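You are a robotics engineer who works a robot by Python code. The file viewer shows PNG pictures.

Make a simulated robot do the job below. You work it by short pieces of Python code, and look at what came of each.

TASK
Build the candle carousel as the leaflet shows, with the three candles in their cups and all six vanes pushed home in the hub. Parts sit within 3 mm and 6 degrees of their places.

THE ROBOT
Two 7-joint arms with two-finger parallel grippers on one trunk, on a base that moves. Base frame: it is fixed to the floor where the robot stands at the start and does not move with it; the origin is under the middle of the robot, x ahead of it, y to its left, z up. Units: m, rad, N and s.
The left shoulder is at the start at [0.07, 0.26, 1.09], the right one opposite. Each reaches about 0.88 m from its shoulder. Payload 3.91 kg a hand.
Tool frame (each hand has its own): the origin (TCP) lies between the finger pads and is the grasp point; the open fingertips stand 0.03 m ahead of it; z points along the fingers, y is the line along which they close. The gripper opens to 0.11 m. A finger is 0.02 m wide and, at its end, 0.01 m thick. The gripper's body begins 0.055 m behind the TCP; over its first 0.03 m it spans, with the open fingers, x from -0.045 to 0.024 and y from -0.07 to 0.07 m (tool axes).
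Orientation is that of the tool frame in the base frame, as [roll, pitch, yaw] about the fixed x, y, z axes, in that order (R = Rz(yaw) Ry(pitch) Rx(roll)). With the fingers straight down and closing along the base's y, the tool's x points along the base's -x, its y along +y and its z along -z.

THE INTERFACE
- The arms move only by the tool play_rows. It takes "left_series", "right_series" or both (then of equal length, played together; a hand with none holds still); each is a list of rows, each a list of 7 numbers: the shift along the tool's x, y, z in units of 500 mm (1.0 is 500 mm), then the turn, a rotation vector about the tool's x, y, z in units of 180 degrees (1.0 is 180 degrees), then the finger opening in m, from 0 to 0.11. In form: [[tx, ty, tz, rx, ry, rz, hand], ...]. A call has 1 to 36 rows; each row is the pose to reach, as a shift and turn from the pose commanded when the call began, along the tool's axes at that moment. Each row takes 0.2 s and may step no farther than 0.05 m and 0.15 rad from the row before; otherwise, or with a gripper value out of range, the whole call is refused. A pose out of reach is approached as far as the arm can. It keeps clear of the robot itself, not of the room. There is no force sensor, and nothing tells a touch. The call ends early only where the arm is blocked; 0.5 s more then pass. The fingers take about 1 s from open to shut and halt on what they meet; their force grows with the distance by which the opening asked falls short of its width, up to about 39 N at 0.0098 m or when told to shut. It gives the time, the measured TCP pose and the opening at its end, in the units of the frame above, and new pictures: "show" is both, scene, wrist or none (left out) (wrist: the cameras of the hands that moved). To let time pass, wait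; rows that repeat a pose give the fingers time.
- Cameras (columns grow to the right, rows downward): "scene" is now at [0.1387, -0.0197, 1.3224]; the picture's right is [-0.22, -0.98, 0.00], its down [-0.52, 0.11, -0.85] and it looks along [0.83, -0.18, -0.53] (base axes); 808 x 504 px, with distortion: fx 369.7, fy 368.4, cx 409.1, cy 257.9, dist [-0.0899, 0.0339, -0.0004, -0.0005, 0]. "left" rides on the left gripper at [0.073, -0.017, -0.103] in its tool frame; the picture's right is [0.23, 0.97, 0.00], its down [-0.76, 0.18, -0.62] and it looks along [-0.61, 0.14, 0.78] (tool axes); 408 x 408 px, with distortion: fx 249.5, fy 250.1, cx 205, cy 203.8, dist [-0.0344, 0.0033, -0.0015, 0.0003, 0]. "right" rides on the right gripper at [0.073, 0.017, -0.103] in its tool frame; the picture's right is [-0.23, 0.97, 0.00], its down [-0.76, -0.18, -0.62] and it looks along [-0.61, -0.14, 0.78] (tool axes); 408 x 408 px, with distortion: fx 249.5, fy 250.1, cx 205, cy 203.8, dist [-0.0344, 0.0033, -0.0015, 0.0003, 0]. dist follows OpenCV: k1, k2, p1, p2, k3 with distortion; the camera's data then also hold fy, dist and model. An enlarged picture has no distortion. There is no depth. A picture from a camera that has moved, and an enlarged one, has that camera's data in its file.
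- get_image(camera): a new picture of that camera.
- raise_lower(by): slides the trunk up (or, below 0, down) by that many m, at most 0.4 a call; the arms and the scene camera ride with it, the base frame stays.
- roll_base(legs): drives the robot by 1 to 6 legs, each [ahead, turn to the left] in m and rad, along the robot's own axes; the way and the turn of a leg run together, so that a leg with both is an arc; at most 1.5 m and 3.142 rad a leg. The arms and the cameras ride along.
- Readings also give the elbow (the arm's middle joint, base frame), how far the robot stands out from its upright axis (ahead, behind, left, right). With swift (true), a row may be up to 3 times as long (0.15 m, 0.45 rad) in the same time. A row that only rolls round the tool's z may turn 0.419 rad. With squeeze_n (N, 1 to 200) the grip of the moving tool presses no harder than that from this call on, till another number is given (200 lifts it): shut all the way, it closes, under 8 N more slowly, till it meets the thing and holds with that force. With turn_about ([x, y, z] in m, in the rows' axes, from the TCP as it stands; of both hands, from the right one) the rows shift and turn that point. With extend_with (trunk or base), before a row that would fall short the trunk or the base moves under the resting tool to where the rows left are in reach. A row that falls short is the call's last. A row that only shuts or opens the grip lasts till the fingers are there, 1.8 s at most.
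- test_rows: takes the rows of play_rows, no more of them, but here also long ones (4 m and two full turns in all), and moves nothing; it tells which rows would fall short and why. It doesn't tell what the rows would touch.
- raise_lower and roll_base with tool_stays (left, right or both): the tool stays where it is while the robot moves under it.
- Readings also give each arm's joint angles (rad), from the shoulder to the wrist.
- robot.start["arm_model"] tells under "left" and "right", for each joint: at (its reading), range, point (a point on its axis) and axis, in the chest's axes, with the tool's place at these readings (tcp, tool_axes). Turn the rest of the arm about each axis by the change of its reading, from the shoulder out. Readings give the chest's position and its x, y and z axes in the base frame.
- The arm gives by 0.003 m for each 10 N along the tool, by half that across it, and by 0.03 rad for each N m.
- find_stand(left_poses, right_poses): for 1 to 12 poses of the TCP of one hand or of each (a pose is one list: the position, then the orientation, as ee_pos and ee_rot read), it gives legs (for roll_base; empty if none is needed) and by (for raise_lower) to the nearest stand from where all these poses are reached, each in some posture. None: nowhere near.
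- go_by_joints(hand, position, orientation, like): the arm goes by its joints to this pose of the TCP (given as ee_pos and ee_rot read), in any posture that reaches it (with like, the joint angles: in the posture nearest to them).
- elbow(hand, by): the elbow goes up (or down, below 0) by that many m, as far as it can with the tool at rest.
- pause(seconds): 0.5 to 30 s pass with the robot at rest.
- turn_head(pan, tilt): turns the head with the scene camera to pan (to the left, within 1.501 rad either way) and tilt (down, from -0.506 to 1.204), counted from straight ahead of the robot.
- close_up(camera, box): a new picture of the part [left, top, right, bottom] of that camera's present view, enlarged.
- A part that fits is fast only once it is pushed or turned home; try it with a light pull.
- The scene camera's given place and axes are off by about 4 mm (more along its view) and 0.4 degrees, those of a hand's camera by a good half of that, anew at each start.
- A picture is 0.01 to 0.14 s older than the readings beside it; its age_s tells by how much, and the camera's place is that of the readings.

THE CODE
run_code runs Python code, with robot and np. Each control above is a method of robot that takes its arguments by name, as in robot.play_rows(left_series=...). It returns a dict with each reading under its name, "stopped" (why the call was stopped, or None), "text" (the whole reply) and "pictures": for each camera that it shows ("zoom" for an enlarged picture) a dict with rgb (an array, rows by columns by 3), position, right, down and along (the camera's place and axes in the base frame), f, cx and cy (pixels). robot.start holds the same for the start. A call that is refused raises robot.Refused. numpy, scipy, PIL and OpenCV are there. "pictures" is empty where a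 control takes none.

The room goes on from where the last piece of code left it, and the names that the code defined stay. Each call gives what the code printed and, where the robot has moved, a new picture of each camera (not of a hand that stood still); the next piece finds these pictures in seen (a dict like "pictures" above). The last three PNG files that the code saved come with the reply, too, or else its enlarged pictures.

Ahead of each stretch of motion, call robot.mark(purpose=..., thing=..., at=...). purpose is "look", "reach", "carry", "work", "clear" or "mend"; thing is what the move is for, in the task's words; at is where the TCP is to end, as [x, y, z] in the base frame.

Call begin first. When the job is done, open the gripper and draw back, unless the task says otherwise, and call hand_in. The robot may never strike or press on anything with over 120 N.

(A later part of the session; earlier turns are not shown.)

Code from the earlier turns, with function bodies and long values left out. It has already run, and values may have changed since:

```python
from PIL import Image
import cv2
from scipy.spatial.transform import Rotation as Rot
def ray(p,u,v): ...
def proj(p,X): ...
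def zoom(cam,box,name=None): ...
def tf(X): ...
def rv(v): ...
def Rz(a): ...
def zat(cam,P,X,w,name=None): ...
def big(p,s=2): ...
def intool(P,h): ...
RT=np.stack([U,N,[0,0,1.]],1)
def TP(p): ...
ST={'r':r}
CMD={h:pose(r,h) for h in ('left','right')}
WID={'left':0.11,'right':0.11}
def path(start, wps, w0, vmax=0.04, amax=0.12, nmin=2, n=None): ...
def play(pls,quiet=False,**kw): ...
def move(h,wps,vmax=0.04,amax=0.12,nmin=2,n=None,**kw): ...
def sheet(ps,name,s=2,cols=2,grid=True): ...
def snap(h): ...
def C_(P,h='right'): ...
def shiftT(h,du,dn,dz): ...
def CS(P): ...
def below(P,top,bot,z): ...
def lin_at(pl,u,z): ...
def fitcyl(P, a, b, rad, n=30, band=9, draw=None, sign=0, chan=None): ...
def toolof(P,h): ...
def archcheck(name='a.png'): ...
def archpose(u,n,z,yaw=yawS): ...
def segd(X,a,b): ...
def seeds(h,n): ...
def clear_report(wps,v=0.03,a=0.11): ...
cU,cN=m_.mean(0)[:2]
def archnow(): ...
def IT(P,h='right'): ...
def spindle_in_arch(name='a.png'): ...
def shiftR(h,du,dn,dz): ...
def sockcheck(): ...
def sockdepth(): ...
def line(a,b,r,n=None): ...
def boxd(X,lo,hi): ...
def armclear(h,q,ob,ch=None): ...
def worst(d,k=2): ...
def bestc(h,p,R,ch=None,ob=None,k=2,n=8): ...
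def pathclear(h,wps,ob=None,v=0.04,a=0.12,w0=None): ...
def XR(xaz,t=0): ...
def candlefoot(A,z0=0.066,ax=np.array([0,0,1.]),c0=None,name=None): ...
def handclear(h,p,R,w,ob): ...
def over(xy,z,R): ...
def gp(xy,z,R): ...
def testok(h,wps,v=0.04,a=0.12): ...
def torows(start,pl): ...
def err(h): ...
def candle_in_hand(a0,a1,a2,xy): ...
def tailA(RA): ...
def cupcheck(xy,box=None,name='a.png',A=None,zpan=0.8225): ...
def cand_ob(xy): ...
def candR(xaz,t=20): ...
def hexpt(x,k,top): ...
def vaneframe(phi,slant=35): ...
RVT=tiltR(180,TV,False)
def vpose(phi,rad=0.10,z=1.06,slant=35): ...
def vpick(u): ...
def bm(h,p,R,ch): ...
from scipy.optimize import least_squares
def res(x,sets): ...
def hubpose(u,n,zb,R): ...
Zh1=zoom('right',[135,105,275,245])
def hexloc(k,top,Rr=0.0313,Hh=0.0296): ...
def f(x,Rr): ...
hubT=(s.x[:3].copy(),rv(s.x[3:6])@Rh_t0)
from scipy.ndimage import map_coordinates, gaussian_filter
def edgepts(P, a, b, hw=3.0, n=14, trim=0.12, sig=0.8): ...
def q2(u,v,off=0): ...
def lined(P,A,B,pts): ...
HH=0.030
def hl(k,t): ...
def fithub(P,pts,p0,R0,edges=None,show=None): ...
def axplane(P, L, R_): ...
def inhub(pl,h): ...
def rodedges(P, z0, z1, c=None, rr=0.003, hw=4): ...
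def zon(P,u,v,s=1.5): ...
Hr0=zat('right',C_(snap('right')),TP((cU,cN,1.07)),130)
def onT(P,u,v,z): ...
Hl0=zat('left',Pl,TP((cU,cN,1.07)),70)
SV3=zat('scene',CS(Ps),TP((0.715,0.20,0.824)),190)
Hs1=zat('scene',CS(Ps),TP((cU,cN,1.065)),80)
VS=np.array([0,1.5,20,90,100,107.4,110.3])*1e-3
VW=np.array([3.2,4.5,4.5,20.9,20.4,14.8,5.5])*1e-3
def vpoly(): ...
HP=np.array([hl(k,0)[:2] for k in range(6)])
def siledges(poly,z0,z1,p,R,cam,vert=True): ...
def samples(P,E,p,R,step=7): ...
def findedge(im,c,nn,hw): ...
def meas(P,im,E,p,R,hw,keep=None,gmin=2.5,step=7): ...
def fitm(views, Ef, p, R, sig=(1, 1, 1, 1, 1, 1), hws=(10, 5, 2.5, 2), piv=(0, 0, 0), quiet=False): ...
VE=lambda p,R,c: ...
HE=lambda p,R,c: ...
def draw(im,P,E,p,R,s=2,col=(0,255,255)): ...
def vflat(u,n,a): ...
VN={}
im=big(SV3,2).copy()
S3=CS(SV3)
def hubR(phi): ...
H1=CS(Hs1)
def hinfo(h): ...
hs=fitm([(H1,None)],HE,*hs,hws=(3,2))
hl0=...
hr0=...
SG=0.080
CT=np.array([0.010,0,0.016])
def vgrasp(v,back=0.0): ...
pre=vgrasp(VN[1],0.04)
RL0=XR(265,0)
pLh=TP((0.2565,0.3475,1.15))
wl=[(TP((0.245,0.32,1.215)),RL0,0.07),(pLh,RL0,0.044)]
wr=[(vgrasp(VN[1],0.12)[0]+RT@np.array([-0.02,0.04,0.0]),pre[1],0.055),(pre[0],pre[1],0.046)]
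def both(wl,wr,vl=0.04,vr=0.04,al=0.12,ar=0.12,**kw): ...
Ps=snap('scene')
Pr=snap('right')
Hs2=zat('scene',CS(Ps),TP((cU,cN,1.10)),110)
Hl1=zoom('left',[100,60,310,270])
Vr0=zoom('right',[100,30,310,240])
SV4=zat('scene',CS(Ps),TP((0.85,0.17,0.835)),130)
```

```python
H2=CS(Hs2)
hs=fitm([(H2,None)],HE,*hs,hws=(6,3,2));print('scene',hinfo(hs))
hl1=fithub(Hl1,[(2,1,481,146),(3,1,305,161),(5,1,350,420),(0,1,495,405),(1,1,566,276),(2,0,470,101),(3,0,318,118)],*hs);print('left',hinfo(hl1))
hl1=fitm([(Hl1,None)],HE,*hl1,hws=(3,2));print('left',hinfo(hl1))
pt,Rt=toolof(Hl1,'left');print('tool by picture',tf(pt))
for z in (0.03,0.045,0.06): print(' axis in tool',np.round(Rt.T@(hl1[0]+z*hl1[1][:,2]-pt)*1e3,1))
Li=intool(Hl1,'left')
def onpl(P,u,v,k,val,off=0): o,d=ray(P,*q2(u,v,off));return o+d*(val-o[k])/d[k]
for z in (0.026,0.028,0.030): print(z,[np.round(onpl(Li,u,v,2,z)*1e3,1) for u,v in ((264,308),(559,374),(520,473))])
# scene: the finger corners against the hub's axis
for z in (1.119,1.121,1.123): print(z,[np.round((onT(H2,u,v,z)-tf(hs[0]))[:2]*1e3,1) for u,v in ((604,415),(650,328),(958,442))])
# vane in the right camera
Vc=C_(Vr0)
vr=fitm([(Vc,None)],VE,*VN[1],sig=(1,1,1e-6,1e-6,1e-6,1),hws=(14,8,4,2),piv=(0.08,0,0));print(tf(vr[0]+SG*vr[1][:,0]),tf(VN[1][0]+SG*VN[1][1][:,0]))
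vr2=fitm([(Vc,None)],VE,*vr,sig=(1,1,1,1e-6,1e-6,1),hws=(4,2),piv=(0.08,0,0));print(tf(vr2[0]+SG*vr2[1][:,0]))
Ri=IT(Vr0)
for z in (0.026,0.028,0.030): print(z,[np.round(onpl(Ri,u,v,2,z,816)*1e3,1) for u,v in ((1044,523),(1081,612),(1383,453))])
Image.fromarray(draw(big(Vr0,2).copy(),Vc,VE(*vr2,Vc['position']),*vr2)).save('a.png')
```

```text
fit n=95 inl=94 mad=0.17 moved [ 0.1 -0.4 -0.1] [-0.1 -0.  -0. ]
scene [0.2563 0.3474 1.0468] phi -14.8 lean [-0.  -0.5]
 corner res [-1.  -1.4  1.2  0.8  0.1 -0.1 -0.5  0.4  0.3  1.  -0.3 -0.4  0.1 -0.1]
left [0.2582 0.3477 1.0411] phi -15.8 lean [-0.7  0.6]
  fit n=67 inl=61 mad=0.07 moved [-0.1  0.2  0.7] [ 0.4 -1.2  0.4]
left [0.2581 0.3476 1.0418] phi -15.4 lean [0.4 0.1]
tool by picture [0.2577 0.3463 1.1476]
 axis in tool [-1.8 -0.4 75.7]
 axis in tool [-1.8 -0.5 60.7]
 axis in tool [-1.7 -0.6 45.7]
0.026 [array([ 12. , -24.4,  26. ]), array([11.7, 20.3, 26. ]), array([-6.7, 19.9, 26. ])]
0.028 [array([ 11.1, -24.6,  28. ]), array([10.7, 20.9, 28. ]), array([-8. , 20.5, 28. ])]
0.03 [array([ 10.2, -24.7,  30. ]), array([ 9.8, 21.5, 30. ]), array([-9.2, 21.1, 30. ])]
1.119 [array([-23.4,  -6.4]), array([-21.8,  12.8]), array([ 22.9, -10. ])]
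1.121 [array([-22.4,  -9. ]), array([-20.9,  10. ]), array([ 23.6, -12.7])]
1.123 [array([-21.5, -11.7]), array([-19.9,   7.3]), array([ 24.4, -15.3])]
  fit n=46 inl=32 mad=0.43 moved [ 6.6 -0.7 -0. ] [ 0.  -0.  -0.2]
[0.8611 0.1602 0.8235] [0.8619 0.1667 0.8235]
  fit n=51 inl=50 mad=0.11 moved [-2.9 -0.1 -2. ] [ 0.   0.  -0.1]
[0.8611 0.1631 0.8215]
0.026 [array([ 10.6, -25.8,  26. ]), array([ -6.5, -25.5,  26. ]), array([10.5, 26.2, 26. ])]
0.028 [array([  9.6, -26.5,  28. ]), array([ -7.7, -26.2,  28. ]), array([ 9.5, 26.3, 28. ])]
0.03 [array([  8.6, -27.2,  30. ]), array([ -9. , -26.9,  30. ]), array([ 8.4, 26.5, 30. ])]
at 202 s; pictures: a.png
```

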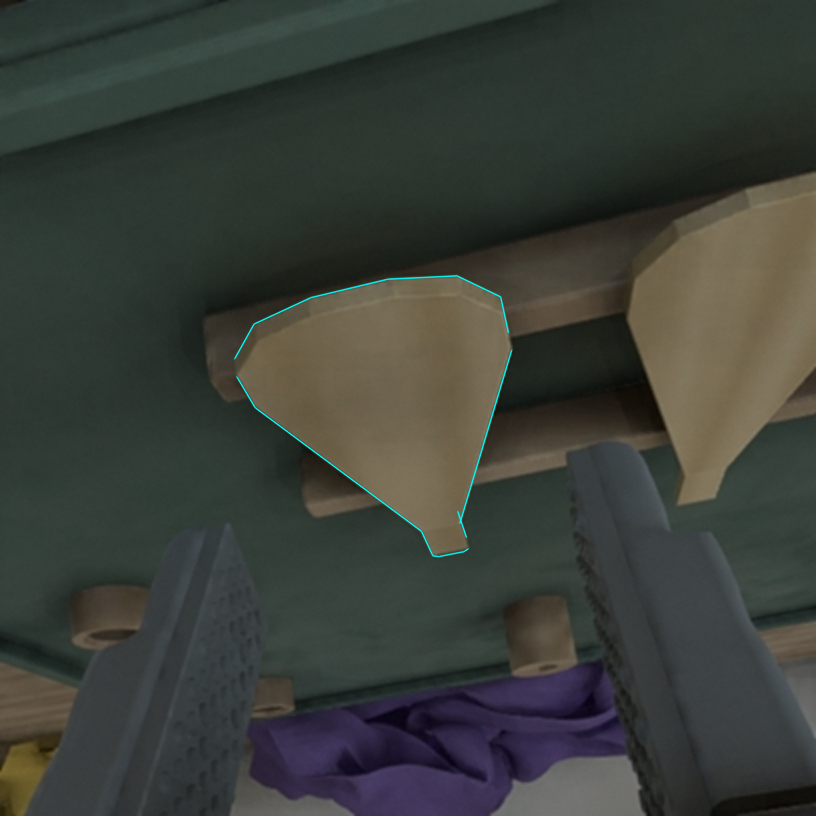

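```python
g=robot.get_image(camera='right');print(g['text']);print([k for k in g])
Vr1=zoom('right',[100,30,310,240]);sheet([Vr0,Vr1],'a.png')
print(np.round([w for p,R,w in path((pre[0]+[0,0,.3],pre[1]),wr,0.0717)],4))
```

```text
taken
['stopped', 'text', 'taken', 'pictures']
[0.0708 0.0687 0.0661 0.0636 0.0611 0.0585 0.056  0.052  0.0477 0.046 ]
at 202 s; pictures: a.png
```

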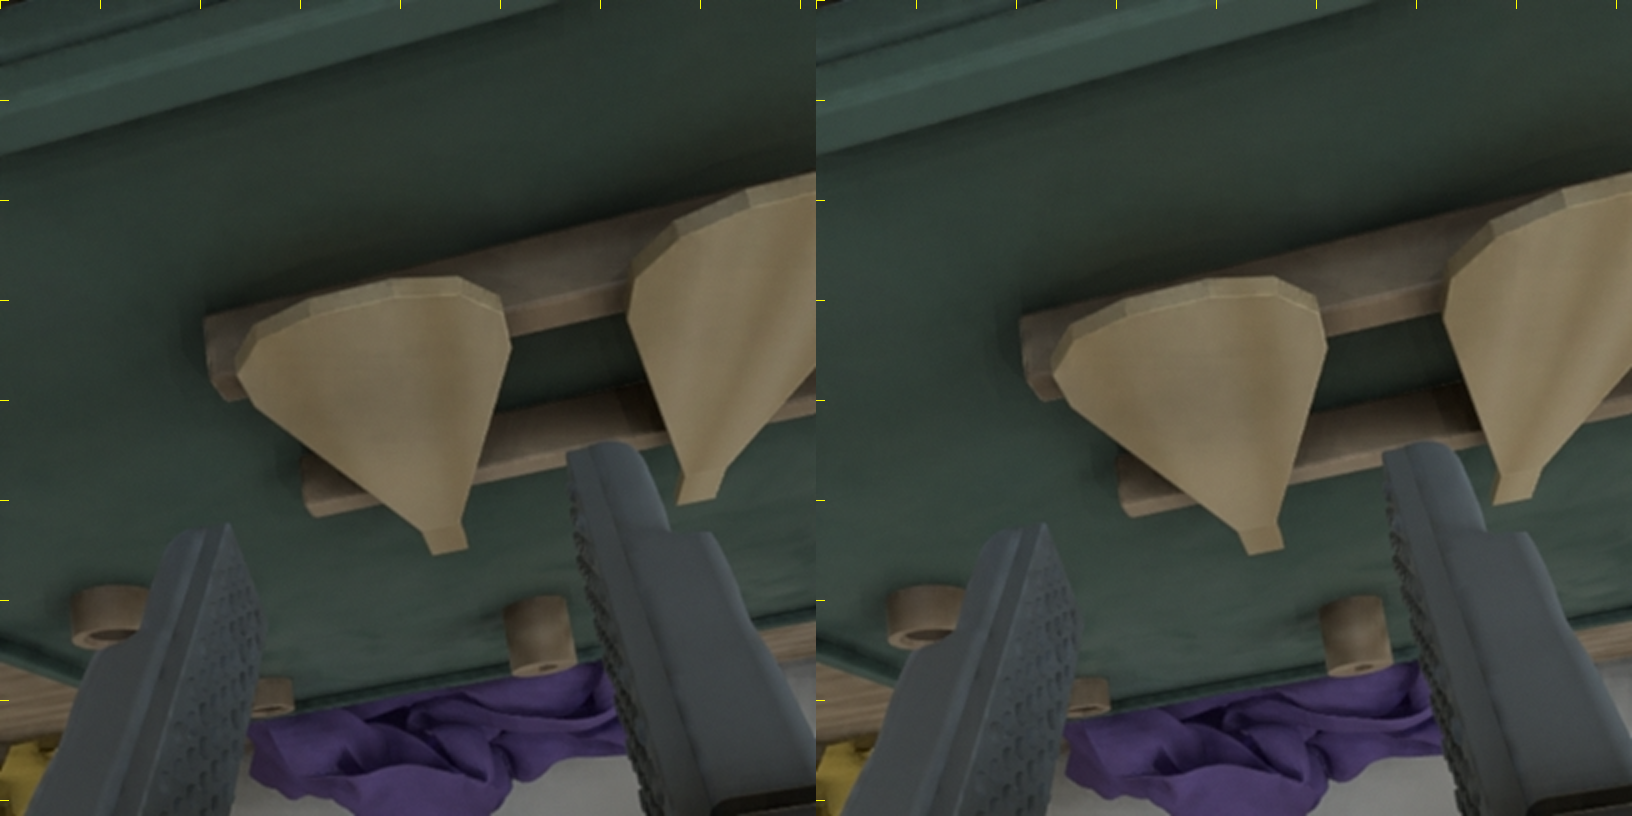

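```python
Pi=IT(Pr)
for nm,pts in (('78',((272,340),(543,280))),('71.7',((280,336),(532,281))),('now',((316,330),(495,293)))):
    print(nm,[np.round(onpl(Pi,u,v,2,0.028)*1e3,1) for u,v in pts])
print(Vr0['f'],Hl1['f'],Vr0['cx'],Hl1['cx'],Pr['f'])
Image.fromarray(big(Pr,2)).save('a.png')
print(ST['r']['text'])
```

```text
78 [array([  8.7, -40.8,  28. ]), array([ 9.8, 40.2, 28. ])]
71.7 [array([  9.5, -37.9,  28. ]), array([10.1, 37.2, 28. ])]
now [array([  9. , -26.6,  28. ]), array([ 8.8, 26.7, 28. ])]
475.0 477.2 204.1 204.1 249.5
time: 202.4
left_ee_pos: [0.9499, -0.0028, 1.1491]
left_ee_rot: [-3.136, -0.004, -2.29]
left_width: 0.0439
left_joint angles: [1.997, 0.176, -2.367, 1.03, -1.152, 0.724, 2.435]
left_elbow: [0.7356, -0.1332, 1.4489]
right_ee_pos: [1.3148, -0.524, 0.873]
right_ee_rot: [3.138, 0.696, -2.212]
right_width: 0.0457
right_joint angles: [1.037, 1.091, -1.773, 1.843, -0.194, -0.651, 1.716]
right_elbow: [1.2637, -0.8681, 1.2057]
left joints allow a turn about the tool's z of: [5.585, -0.698]
right joints allow a turn about the tool's z of: [1.396, -4.887]
trunk travel left (down, up): [-0.824, 0.116]
robot x, y, heading: [0.6725, -0.6511, 0.828]
stands out: [0.72, 0.284, 0.387, 0.656]
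chest position: [0.6741, -0.6502, 1.3124]
chest axes: [[0.6772, 0.7358, -0.0004], [-0.7358, 0.6772, 0.0001], [0.0004, 0.0002, 1.0]]
head pan, tilt: [0.161, 0.719]
at 202 s; pictures: a.png
```

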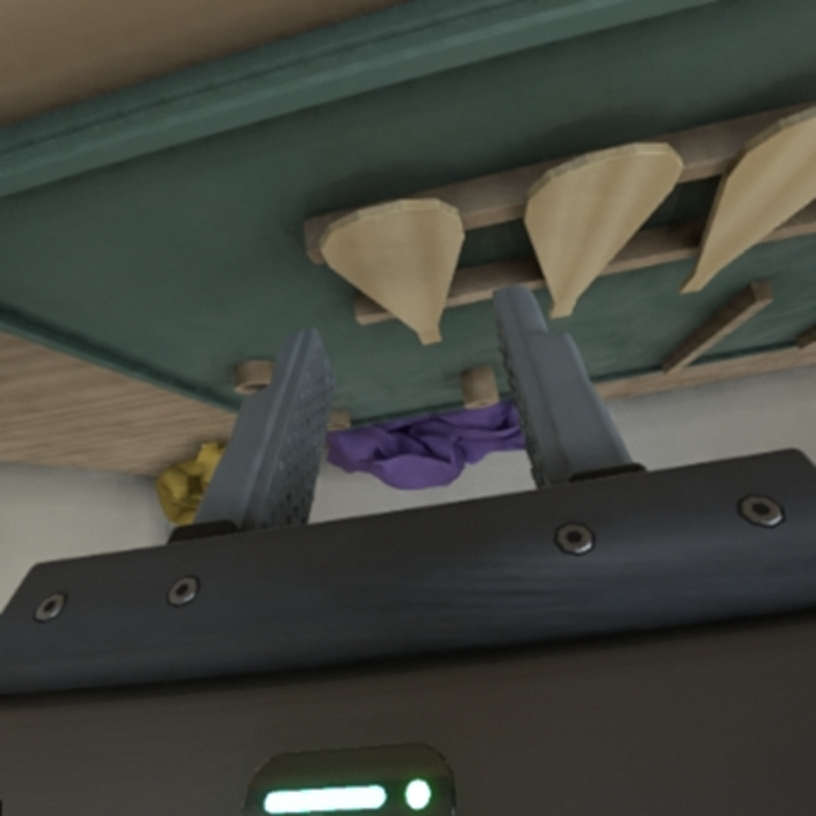

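```python
def withw(pl,w): return [(p,R,w) for p,R,_ in pl]
v1=(vr2[0]+RT@np.array([0.0005,0.0005,0.0006]),vr2[1]);g1=vgrasp(v1);print(tf(g1[0]))
RL0=XR(271,0);pL=TP((0.2563,0.3477,1.110))
robot.mark(purpose='reach',thing='hub (left hand) and first vane (right hand)',at=list(map(float,g1[0])))
r=play({'left':withw(path(CMD['left'],[(pL,RL0)],0,0.012,n=6),0.036),'right':withw(path(CMD['right'],[g1],0,0.012,n=6),0.046)})
Ps=snap('scene');Pl=snap('left');Pr=snap('right')
Hs2=zat('scene',CS(Ps),TP((cU,cN,1.085)),90);Image.fromarray(big(Hs2,2)).save('b.png')
Hl1=zoom('left',[120,90,290,260]);Vr0=zoom('right',[110,80,300,270]);sheet([Hl1,Vr0],'a.png')
SV4=zat('scene',CS(Ps),TP((0.85,0.18,0.83)),90);Image.fromarray(big(SV4,1.5)).save('c.png')
```

```text
[0.8615 0.1609 0.8408]
["left joints allow a turn about the tool's z of: [5.76, -0.698]", "right joints allow a turn about the tool's z of: [1.396, -4.887]"]
left t=204.0 tcp [0.2561 0.3472 1.1094] err mm [-0.2 -0.5 -0.6] deg [-0.05 -0.21  0.37] w 0.0362 q [ 1.89  0.21 -2.24  0.99 -1.22  0.59  2.49] chest z 1.3158 stopped None
right t=204.0 tcp [0.8626 0.1625 0.8381] err mm [ 1.   1.6 -2.7] deg [-0.06  0.16  0.36] w 0.0457 q [ 1.01  1.   -1.8   1.69 -0.13 -0.58  1.7 ] chest z 1.3158 stopped None
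at 204 s; pictures: scene, right, left, b.png, a.png, c.png
```

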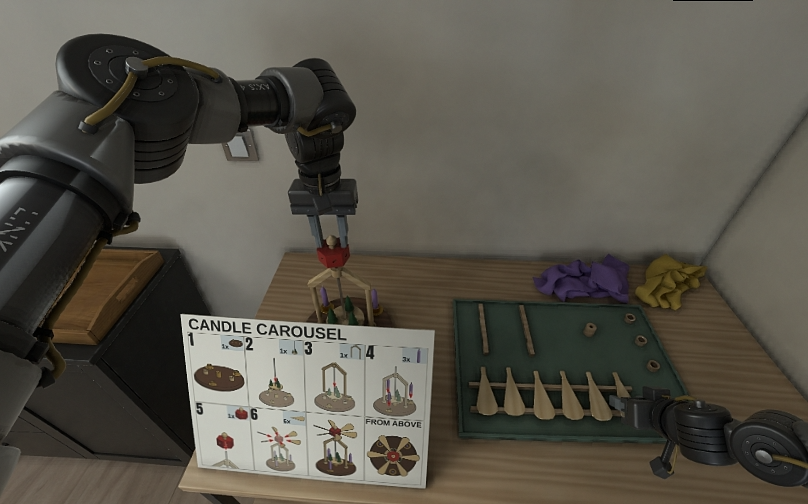

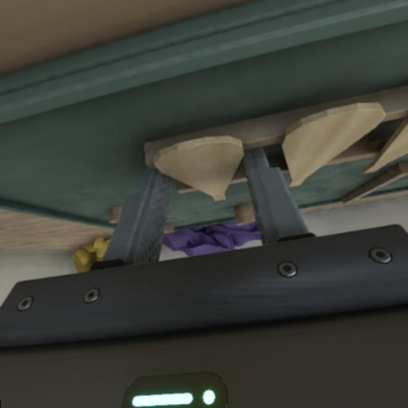

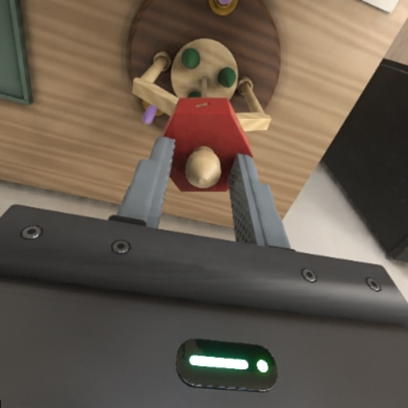

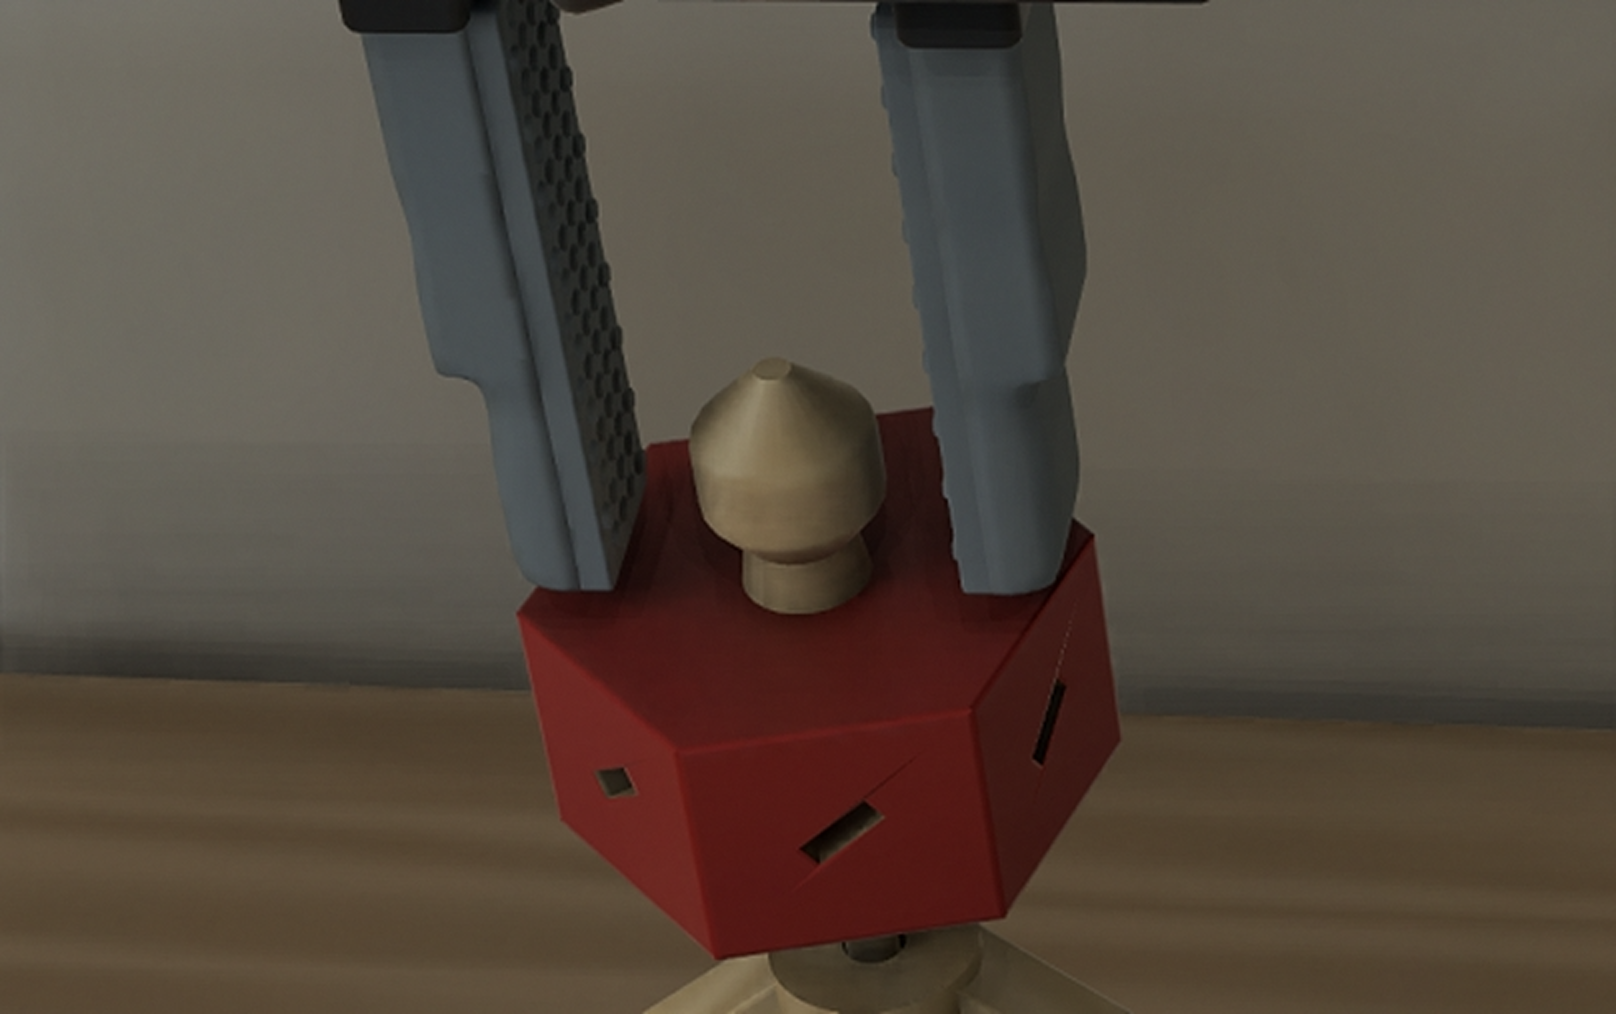

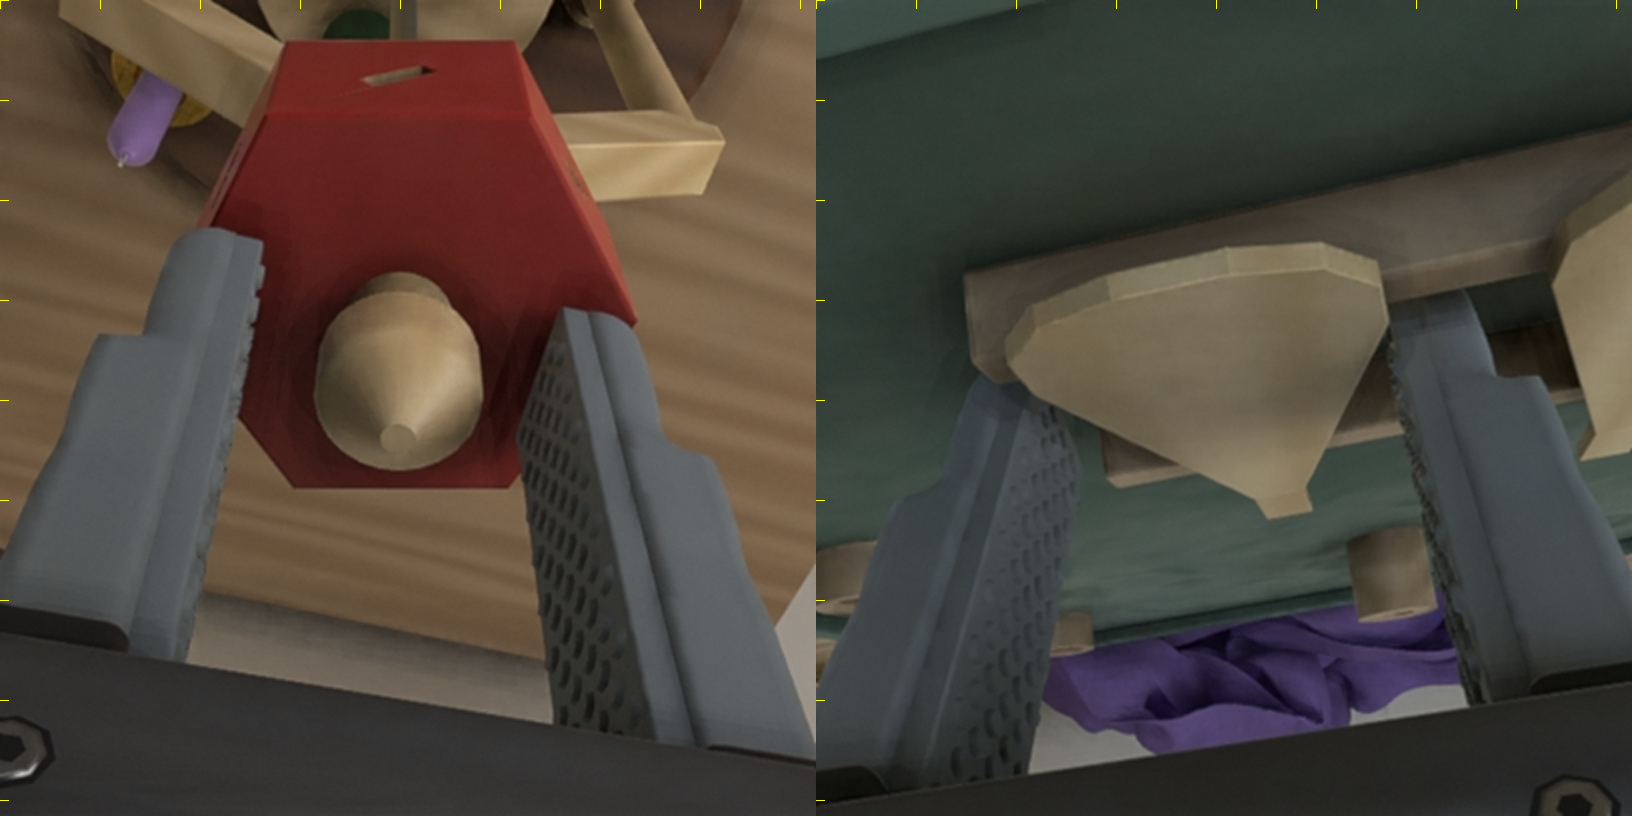

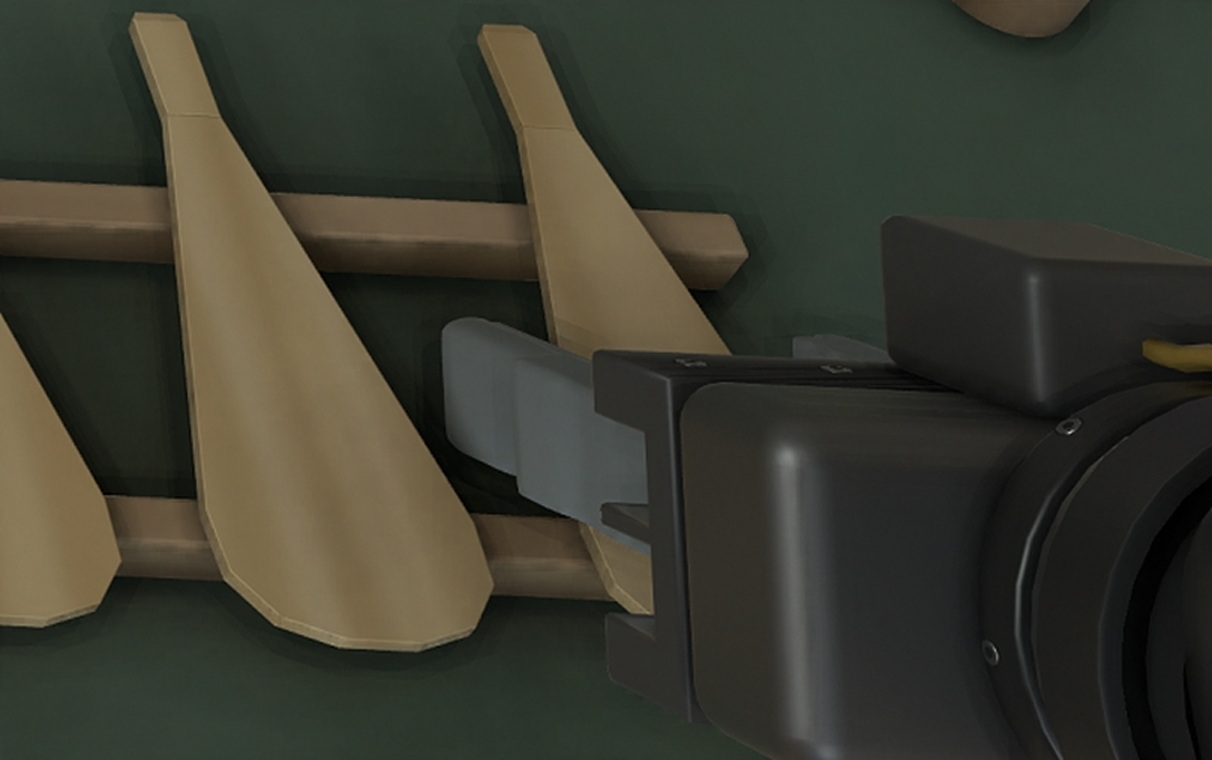

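```python
H2=CS(Hs2)
hs=fitm([(H2,None)],HE,*hs,hws=(6,3,2));print('scene',hinfo(hs))
hl1=fithub(Hl1,[(2,1,531,117),(3,1,266,115),(5,1,294,488),(0,1,509,488),(1,1,637,321),(2,0,516,41),(3,0,286,42)],*hs);print('left',hinfo(hl1))
hl1=fitm([(Hl1,None)],HE,*hl1,hws=(3,2));print('left',hinfo(hl1))
pt,Rt=toolof(Hl1,'left');print('tool by picture',tf(pt))
for z in (0.03,0.045,0.06): print(' axis in tool',np.round(Rt.T@(hl1[0]+z*hl1[1][:,2]-pt)*1e3,1))
Li=intool(Hl1,'left')
for z in (0.026,0.028,0.030): print(z,[np.round(onpl(Li,u,v,2,z)*1e3,1) for u,v in ((263,241),(564,308),(517,436))])
for z in (1.080,1.082,1.084): print(z,[np.round((onT(H2,u,v,z)-tf(hs[0]))[:2]*1e3,1) for u,v in ((613,590),(646,480),(963,593))])
Vc=C_(Vr0)
def vinfo(v,P,h='right'):
    pt,Rt=toolof(P,h);Rl=Rt.T@v[1]@RVT;pl=Rt.T@(v[0]-pt);xa=Rt.T@v[1][:,0];s=(0.010-pl[0])/xa[0]
    print('  in hand: finger edge crosses at s=%.1f y=%.1f z=%.1f'%(s*1e3,(pl+s*xa)[1]*1e3,(pl+s*xa)[2]*1e3),'tip',np.round(pl*1e3,1),'rot',np.round(np.degrees(Rot.from_matrix(RVT@Rt.T@v[1]).as_rotvec()),1))
    return pl,Rt.T@v[1]
vr=fitm([(Vc,None)],VE,*vr2,sig=(1,1,1,1e-6,1e-6,1),hws=(10,6,3,2),piv=(0.08,0,0));print(tf(vr[0]+SG*vr[1][:,0]));vinfo(vr,Vr0)
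Image.fromarray(draw(big(Vr0,2).copy(),Vc,VE(*vr,Vc['position']),*vr)).save('a.png')
```

```text
fit n=103 inl=94 mad=0.19 moved [-0.   0.2  0.1] [0.1 0.  0.1]
scene [0.2562 0.3473 1.0469] phi -14.6 lean [ 0.  -0.4]
 corner res [ 0.1 -0.7  0.   0.4  0.4  0.1 -0.4  0.1 -0.   0.5 -0.8 -0.1  0.7 -0.4]
left [0.2591 0.3474 1.0415] phi -15.4 lean [-0.1  0.3]
  fit n=85 inl=75 mad=0.12 moved [-0.4  0.   0.3] [ 0.2  0.6 -0.2]
left [0.2593 0.3471 1.0419] phi -15.7 lean [-0.4  0.8]
tool by picture [0.2574 0.3477 1.1081]
 axis in tool [ 0.1 -1.5 36.2]
 axis in tool [-0.1 -1.5 21.2]
 axis in tool [-0.3 -1.5  6.2]
0.026 [array([ 12.1, -20.5,  26. ]), array([11.9, 16.3, 26. ]), array([-7.1, 16. , 26. ])]
0.028 [array([ 11.2, -20.5,  28. ]), array([10.9, 16.8, 28. ]), array([-8.4, 16.5, 28. ])]
0.03 [array([ 10.3, -20.6,  30. ]), array([10. , 17.3, 30. ]), array([-9.6, 17. , 30. ])]
1.08 [array([-19.2,  -7.8]), array([-19.8,  11.5]), array([18.7, -6.6])]
1.082 [array([-18.4, -10.2]), array([-19. ,   8.9]), array([19.4, -9. ])]
1.084 [array([-17.5, -12.6]), array([-18.1,   6.4]), array([ 20.1, -11.4])]
  fit n=65 inl=65 mad=0.18 moved [0.1 0.3 0.5] [0.  0.  0.1]
[0.8614 0.163  0.822 ]
  in hand: finger edge crosses at s=80.0 y=1.9 z=12.4 tip [-51.4   1.5  63.7] rot [ 0.2  0.1 -0.3]
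at 204 s; pictures: a.png
```

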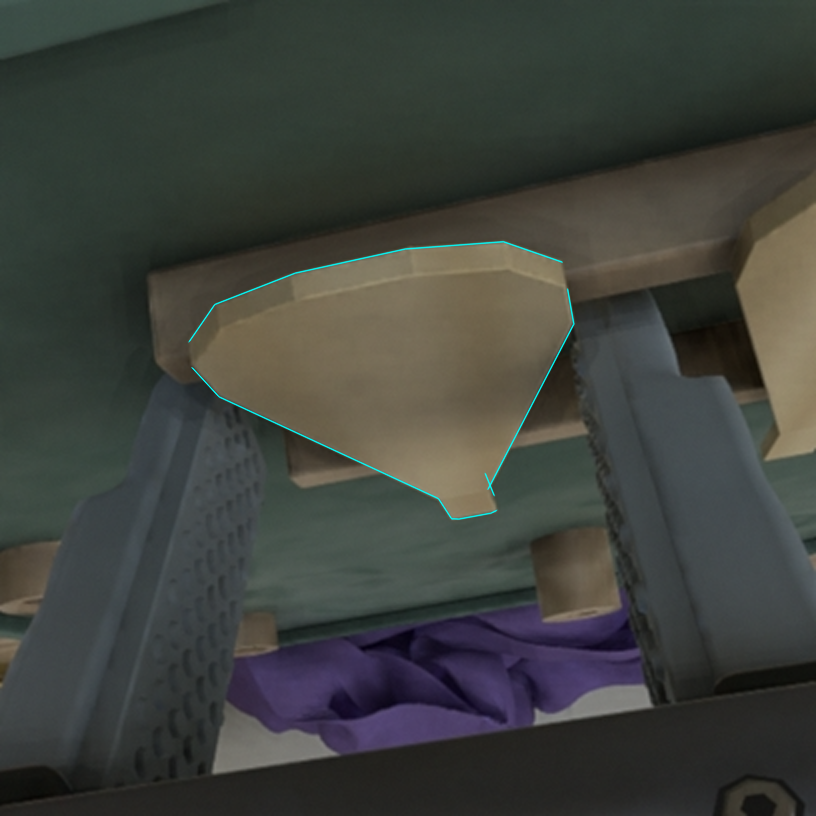

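```python
pr_=shiftT('right',-0.0015,-0.0005,0.0015);Rr_=CMD['right'][1]
r=play({'left':[(pL,RL0,0.0)]*5,'right':[(pr_,Rr_,0.046)]+[(pr_,Rr_,0.0)]*4})
Vr0=zoom('right',[110,80,300,270])
robot.mark(purpose='carry',thing='first vane',at=list(map(float,vpose(-15,0.125)[0])))
r=move('right',[shiftR('right',0,0,0.04)],vmax=0.014)
Vr1=zoom('right',[110,80,300,270]);sheet([Vr0,Vr1],'a.png')
Ps=snap('scene');Hs2=zat('scene',CS(Ps),TP((cU,cN,1.07)),90);Image.fromarray(big(Hs2,2)).save('b.png')
SV4=zat('scene',CS(Ps),TP((0.85,0.19,0.85)),110);Image.fromarray(big(SV4,1.5)).save('c.png')
```

```text
["left joints allow a turn about the tool's z of: [5.76, -0.698]", "right joints allow a turn about the tool's z of: [1.396, -4.887]"]
left t=205.2 tcp [0.256  0.348  1.1091] err mm [-0.3  0.3 -0.9] deg [-0.05 -0.21  0.2 ] w 0.0184 q [ 1.89  0.21 -2.24  0.99 -1.22  0.59  2.49] chest z 1.3157 stopped None
right t=205.2 tcp [0.862  0.1606 0.841 ] err mm [ 2.   0.2 -1.3] deg [-0.01  0.11  0.04] w 0.0359 q [ 1.01  1.   -1.8   1.7  -0.14 -0.59  1.7 ] chest z 1.3157 stopped None
["right joints allow a turn about the tool's z of: [1.396, -5.061]"]
right t=206.6 tcp [0.8606 0.161  0.8803] err mm [ 0.6  0.5 -2. ] deg [-0.01  0.11  0.04] w 0.0359 q [ 1.07  1.06 -1.75  1.8  -0.26 -0.63  1.76] chest z 1.3157 stopped None
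at 207 s; pictures: scene, right, left, a.png, b.png, c.png
```

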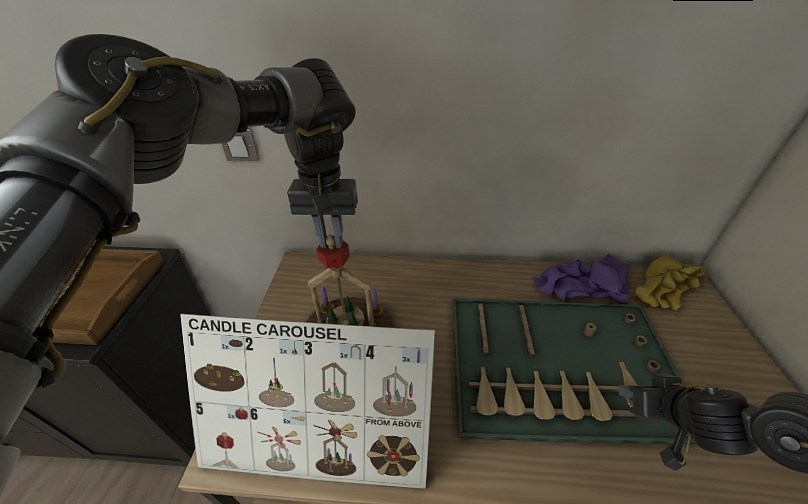

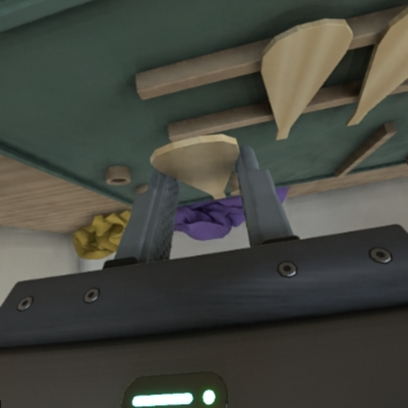

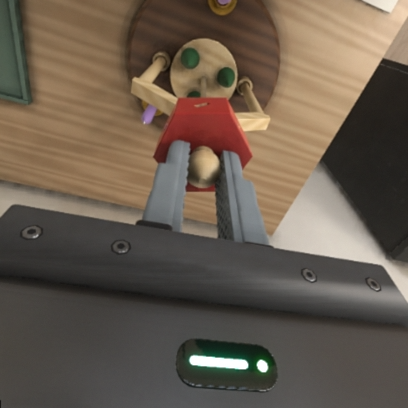

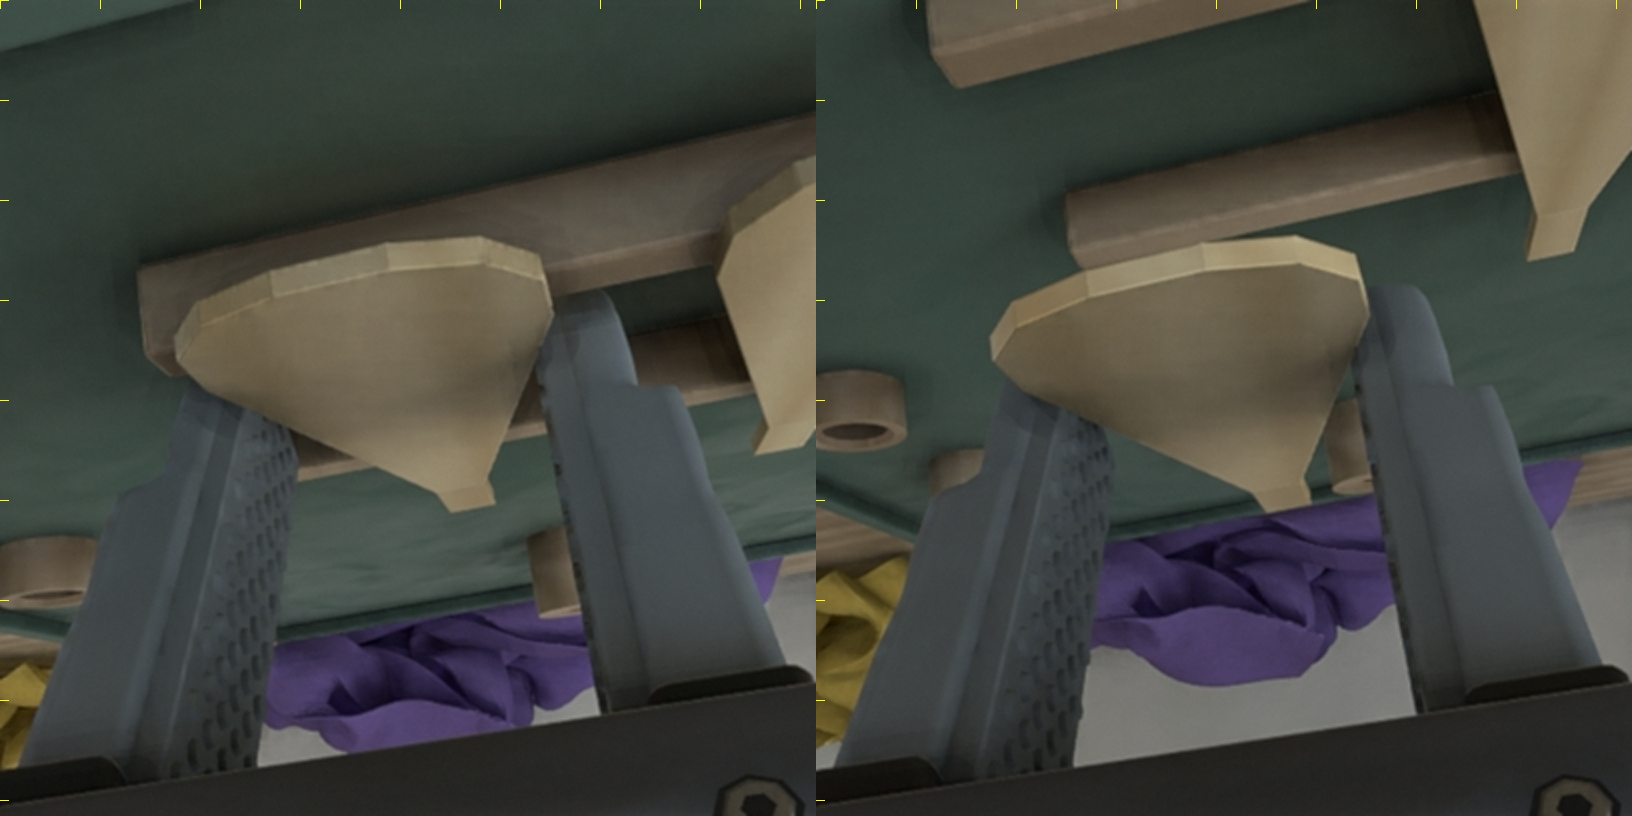

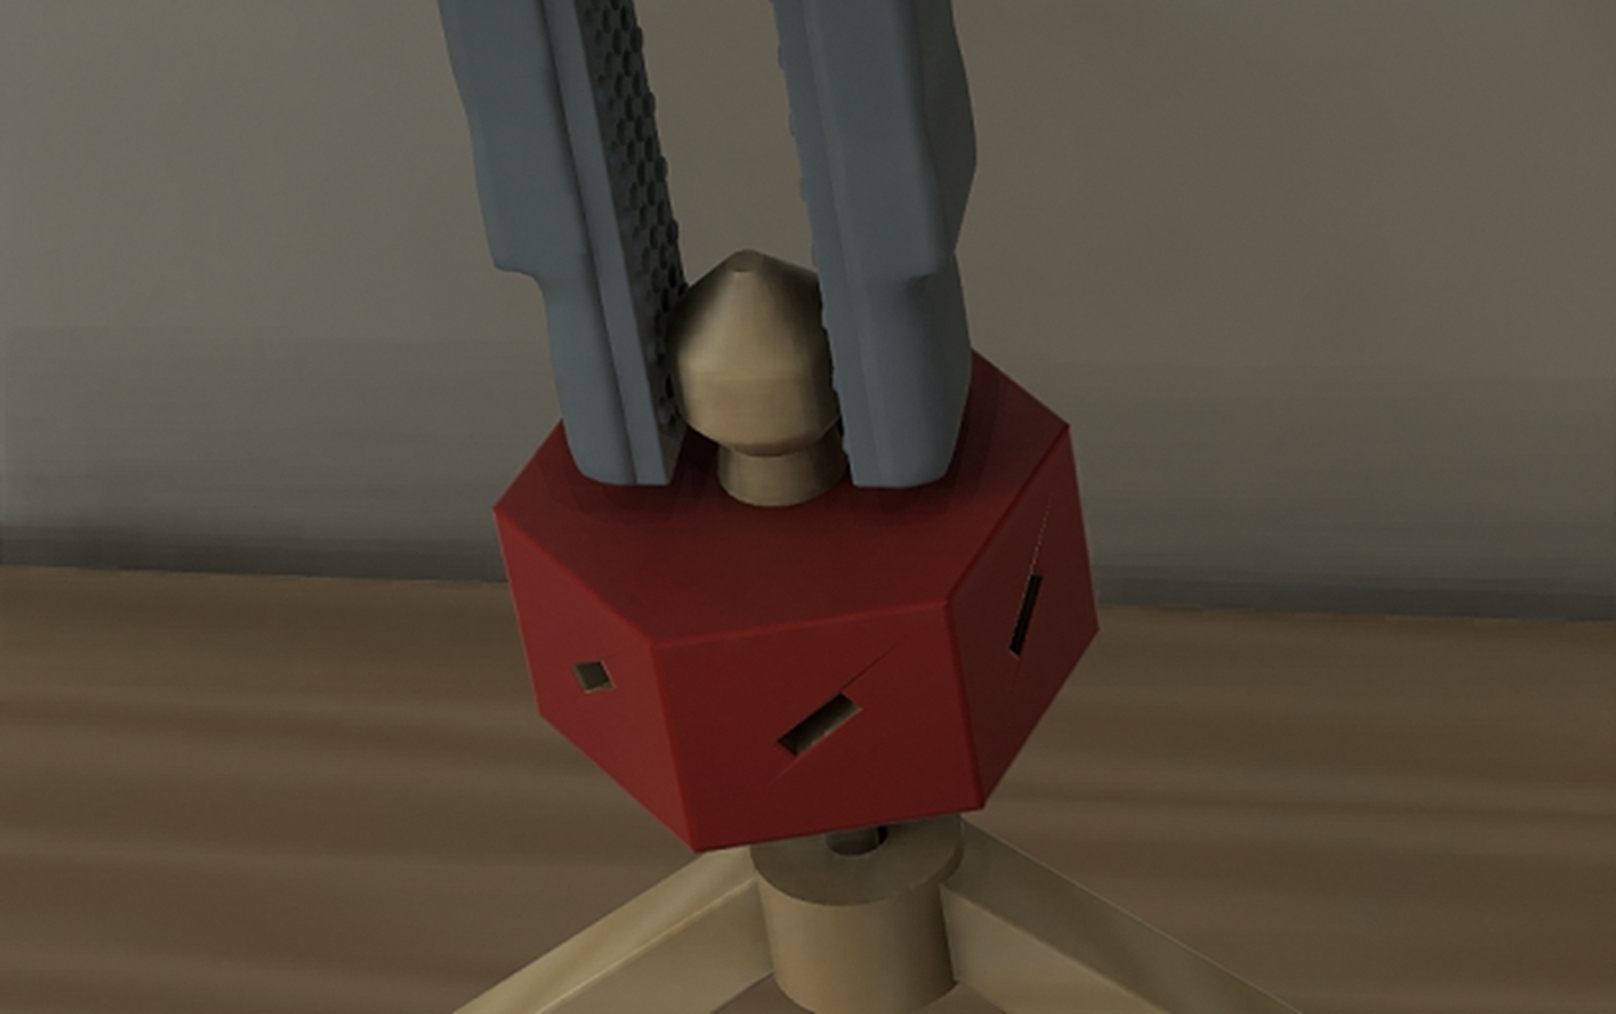

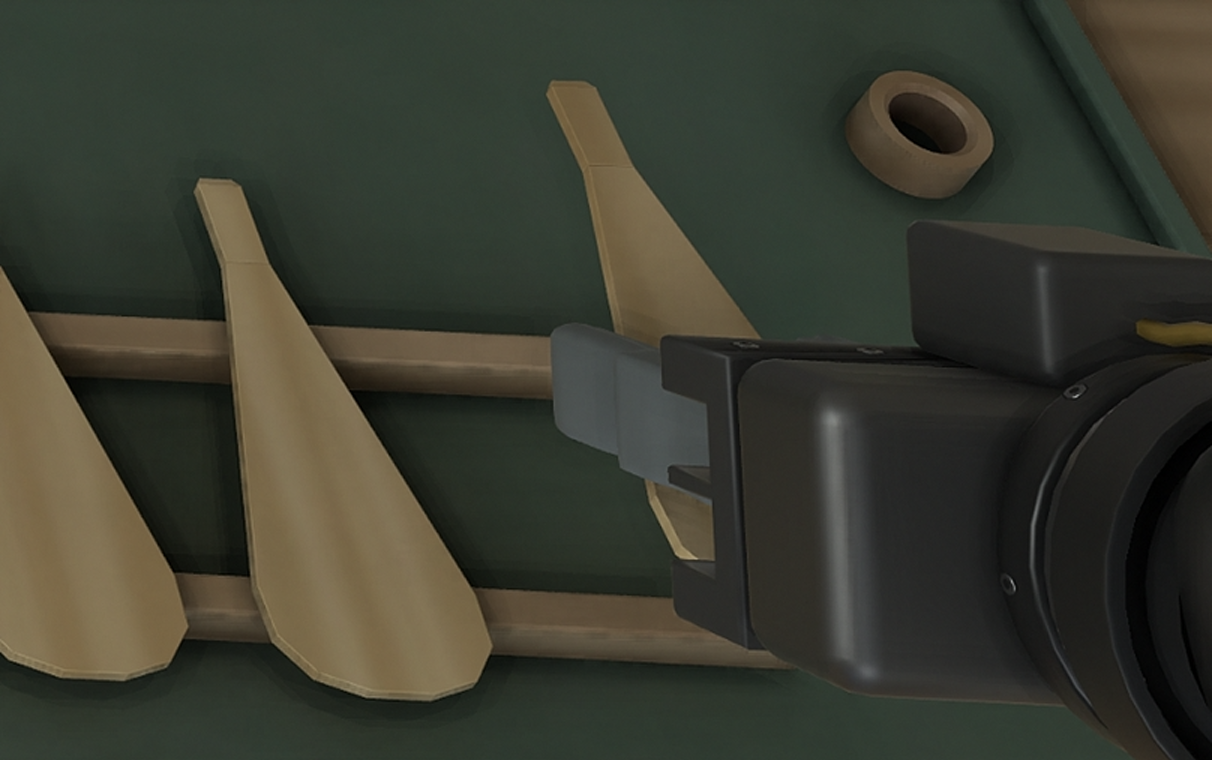

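```python
Vi=IT(Vr1)
v0=(CT+np.array([0,0,-0.002])-SG*RVT[:,0],RVT.T)
print(RVT.T[:,0],RVT[:,0])
vt=fitm([(Vi,None)],VE,*v0,hws=(12,6,3,2),piv=(0.08,0,0))
def tinfo(vt):
    pl,Rl=vt;xa=Rl[:,0];s=(0.010-pl[0])/xa[0]
    print('  in hand: s=%.1f y=%.1f z=%.1f'%(s*1e3,(pl+s*xa)[1]*1e3,(pl+s*xa)[2]*1e3),'tip',np.round(pl*1e3,1),'rot',np.round(np.degrees(Rot.from_matrix(RVT@Rl).as_rotvec()),1))
tinfo(vt)
H2=CS(Hs2)
hs=fitm([(H2,None)],HE,*hs,hws=(6,3,2));print('scene',hinfo(hs))
def facef(h,k=0):
    R=h[1]@Rz(np.radians(210+60*k));return h[0]+R@np.array([0.027,0,0.015]),R
def onface(P,F,u,v,off=0):
    o,d=ray(P,*q2(u,v,off));t=((F[0]-o)@F[1][:,0])/(d@F[1][:,0]);return (F[1].T@(o+t*d-F[0]))[1:]
Q=np.array([onface(H2,facef(hs,-1),u,v) for u,v in ((778,741),(842,693),(861,709),(797,758))])*1e3
print(np.round(Q,2),Q.mean(0));L=(Q[1]+Q[2]-Q[0]-Q[3])/2;T=(Q[0]+Q[1]-Q[2]-Q[3])/2;print(np.linalg.norm(L),np.degrees(np.arctan2(L[1],L[0])),T@np.array([-L[1],L[0]])/np.linalg.norm(L))
Zi=IT(Zh1)
for k,pts in ((-1,((1271,250),(1348,204),(1372,233),(1297,279))),(0,((974,347),(1029,252),(1045,269),(989,362)))):
    Q=np.array([onface(Zi,facef(hubT,k),u,v,816) for u,v in pts])*1e3
    L=(Q[1]+Q[2]-Q[0]-Q[3])/2;T=(Q[0]+Q[1]-Q[2]-Q[3])/2;print(Q.mean(0),np.linalg.norm(L),np.degrees(np.arctan2(L[1],L[0])),T@np.array([-L[1],L[0]])/np.linalg.norm(L))
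Image.fromarray(draw(big(Vr1,2).copy(),Vi,VE(*vt,Vi['position']),*vt)).save('a.png')
```

```text
[ 0.766  -0.     -0.6428] [ 0.766  -0.     -0.6428]
  fit n=62 inl=53 mad=0.17 moved [-0.6 -0.2 -0.5] [0.3 0.3 0.9]
  in hand: s=80.2 y=0.2 z=14.6 tip [-51.7   1.5  65.8] rot [0.3 0.3 0.9]
  fit n=98 inl=96 mad=0.14 moved [0.  0.4 0.3] [-0.5  0.   0. ]
scene [0.2558 0.347  1.0472] phi -14.6 lean [-0.4 -0.8]
[[-4.66 -0.84]
 [ 2.92  4.54]
 [ 4.59  1.88]
 [-3.03 -3.66]] [-0.0454  0.4794]
9.363299012206369 35.693979050637594 3.1888276163870413
[0.1065 0.4115] 9.382527089200074 -144.52441943322245 3.20892204701042
[0.1088 0.3478] 9.351564684982359 -144.1851863240942 3.04582363932835
at 207 s; pictures: a.png
```

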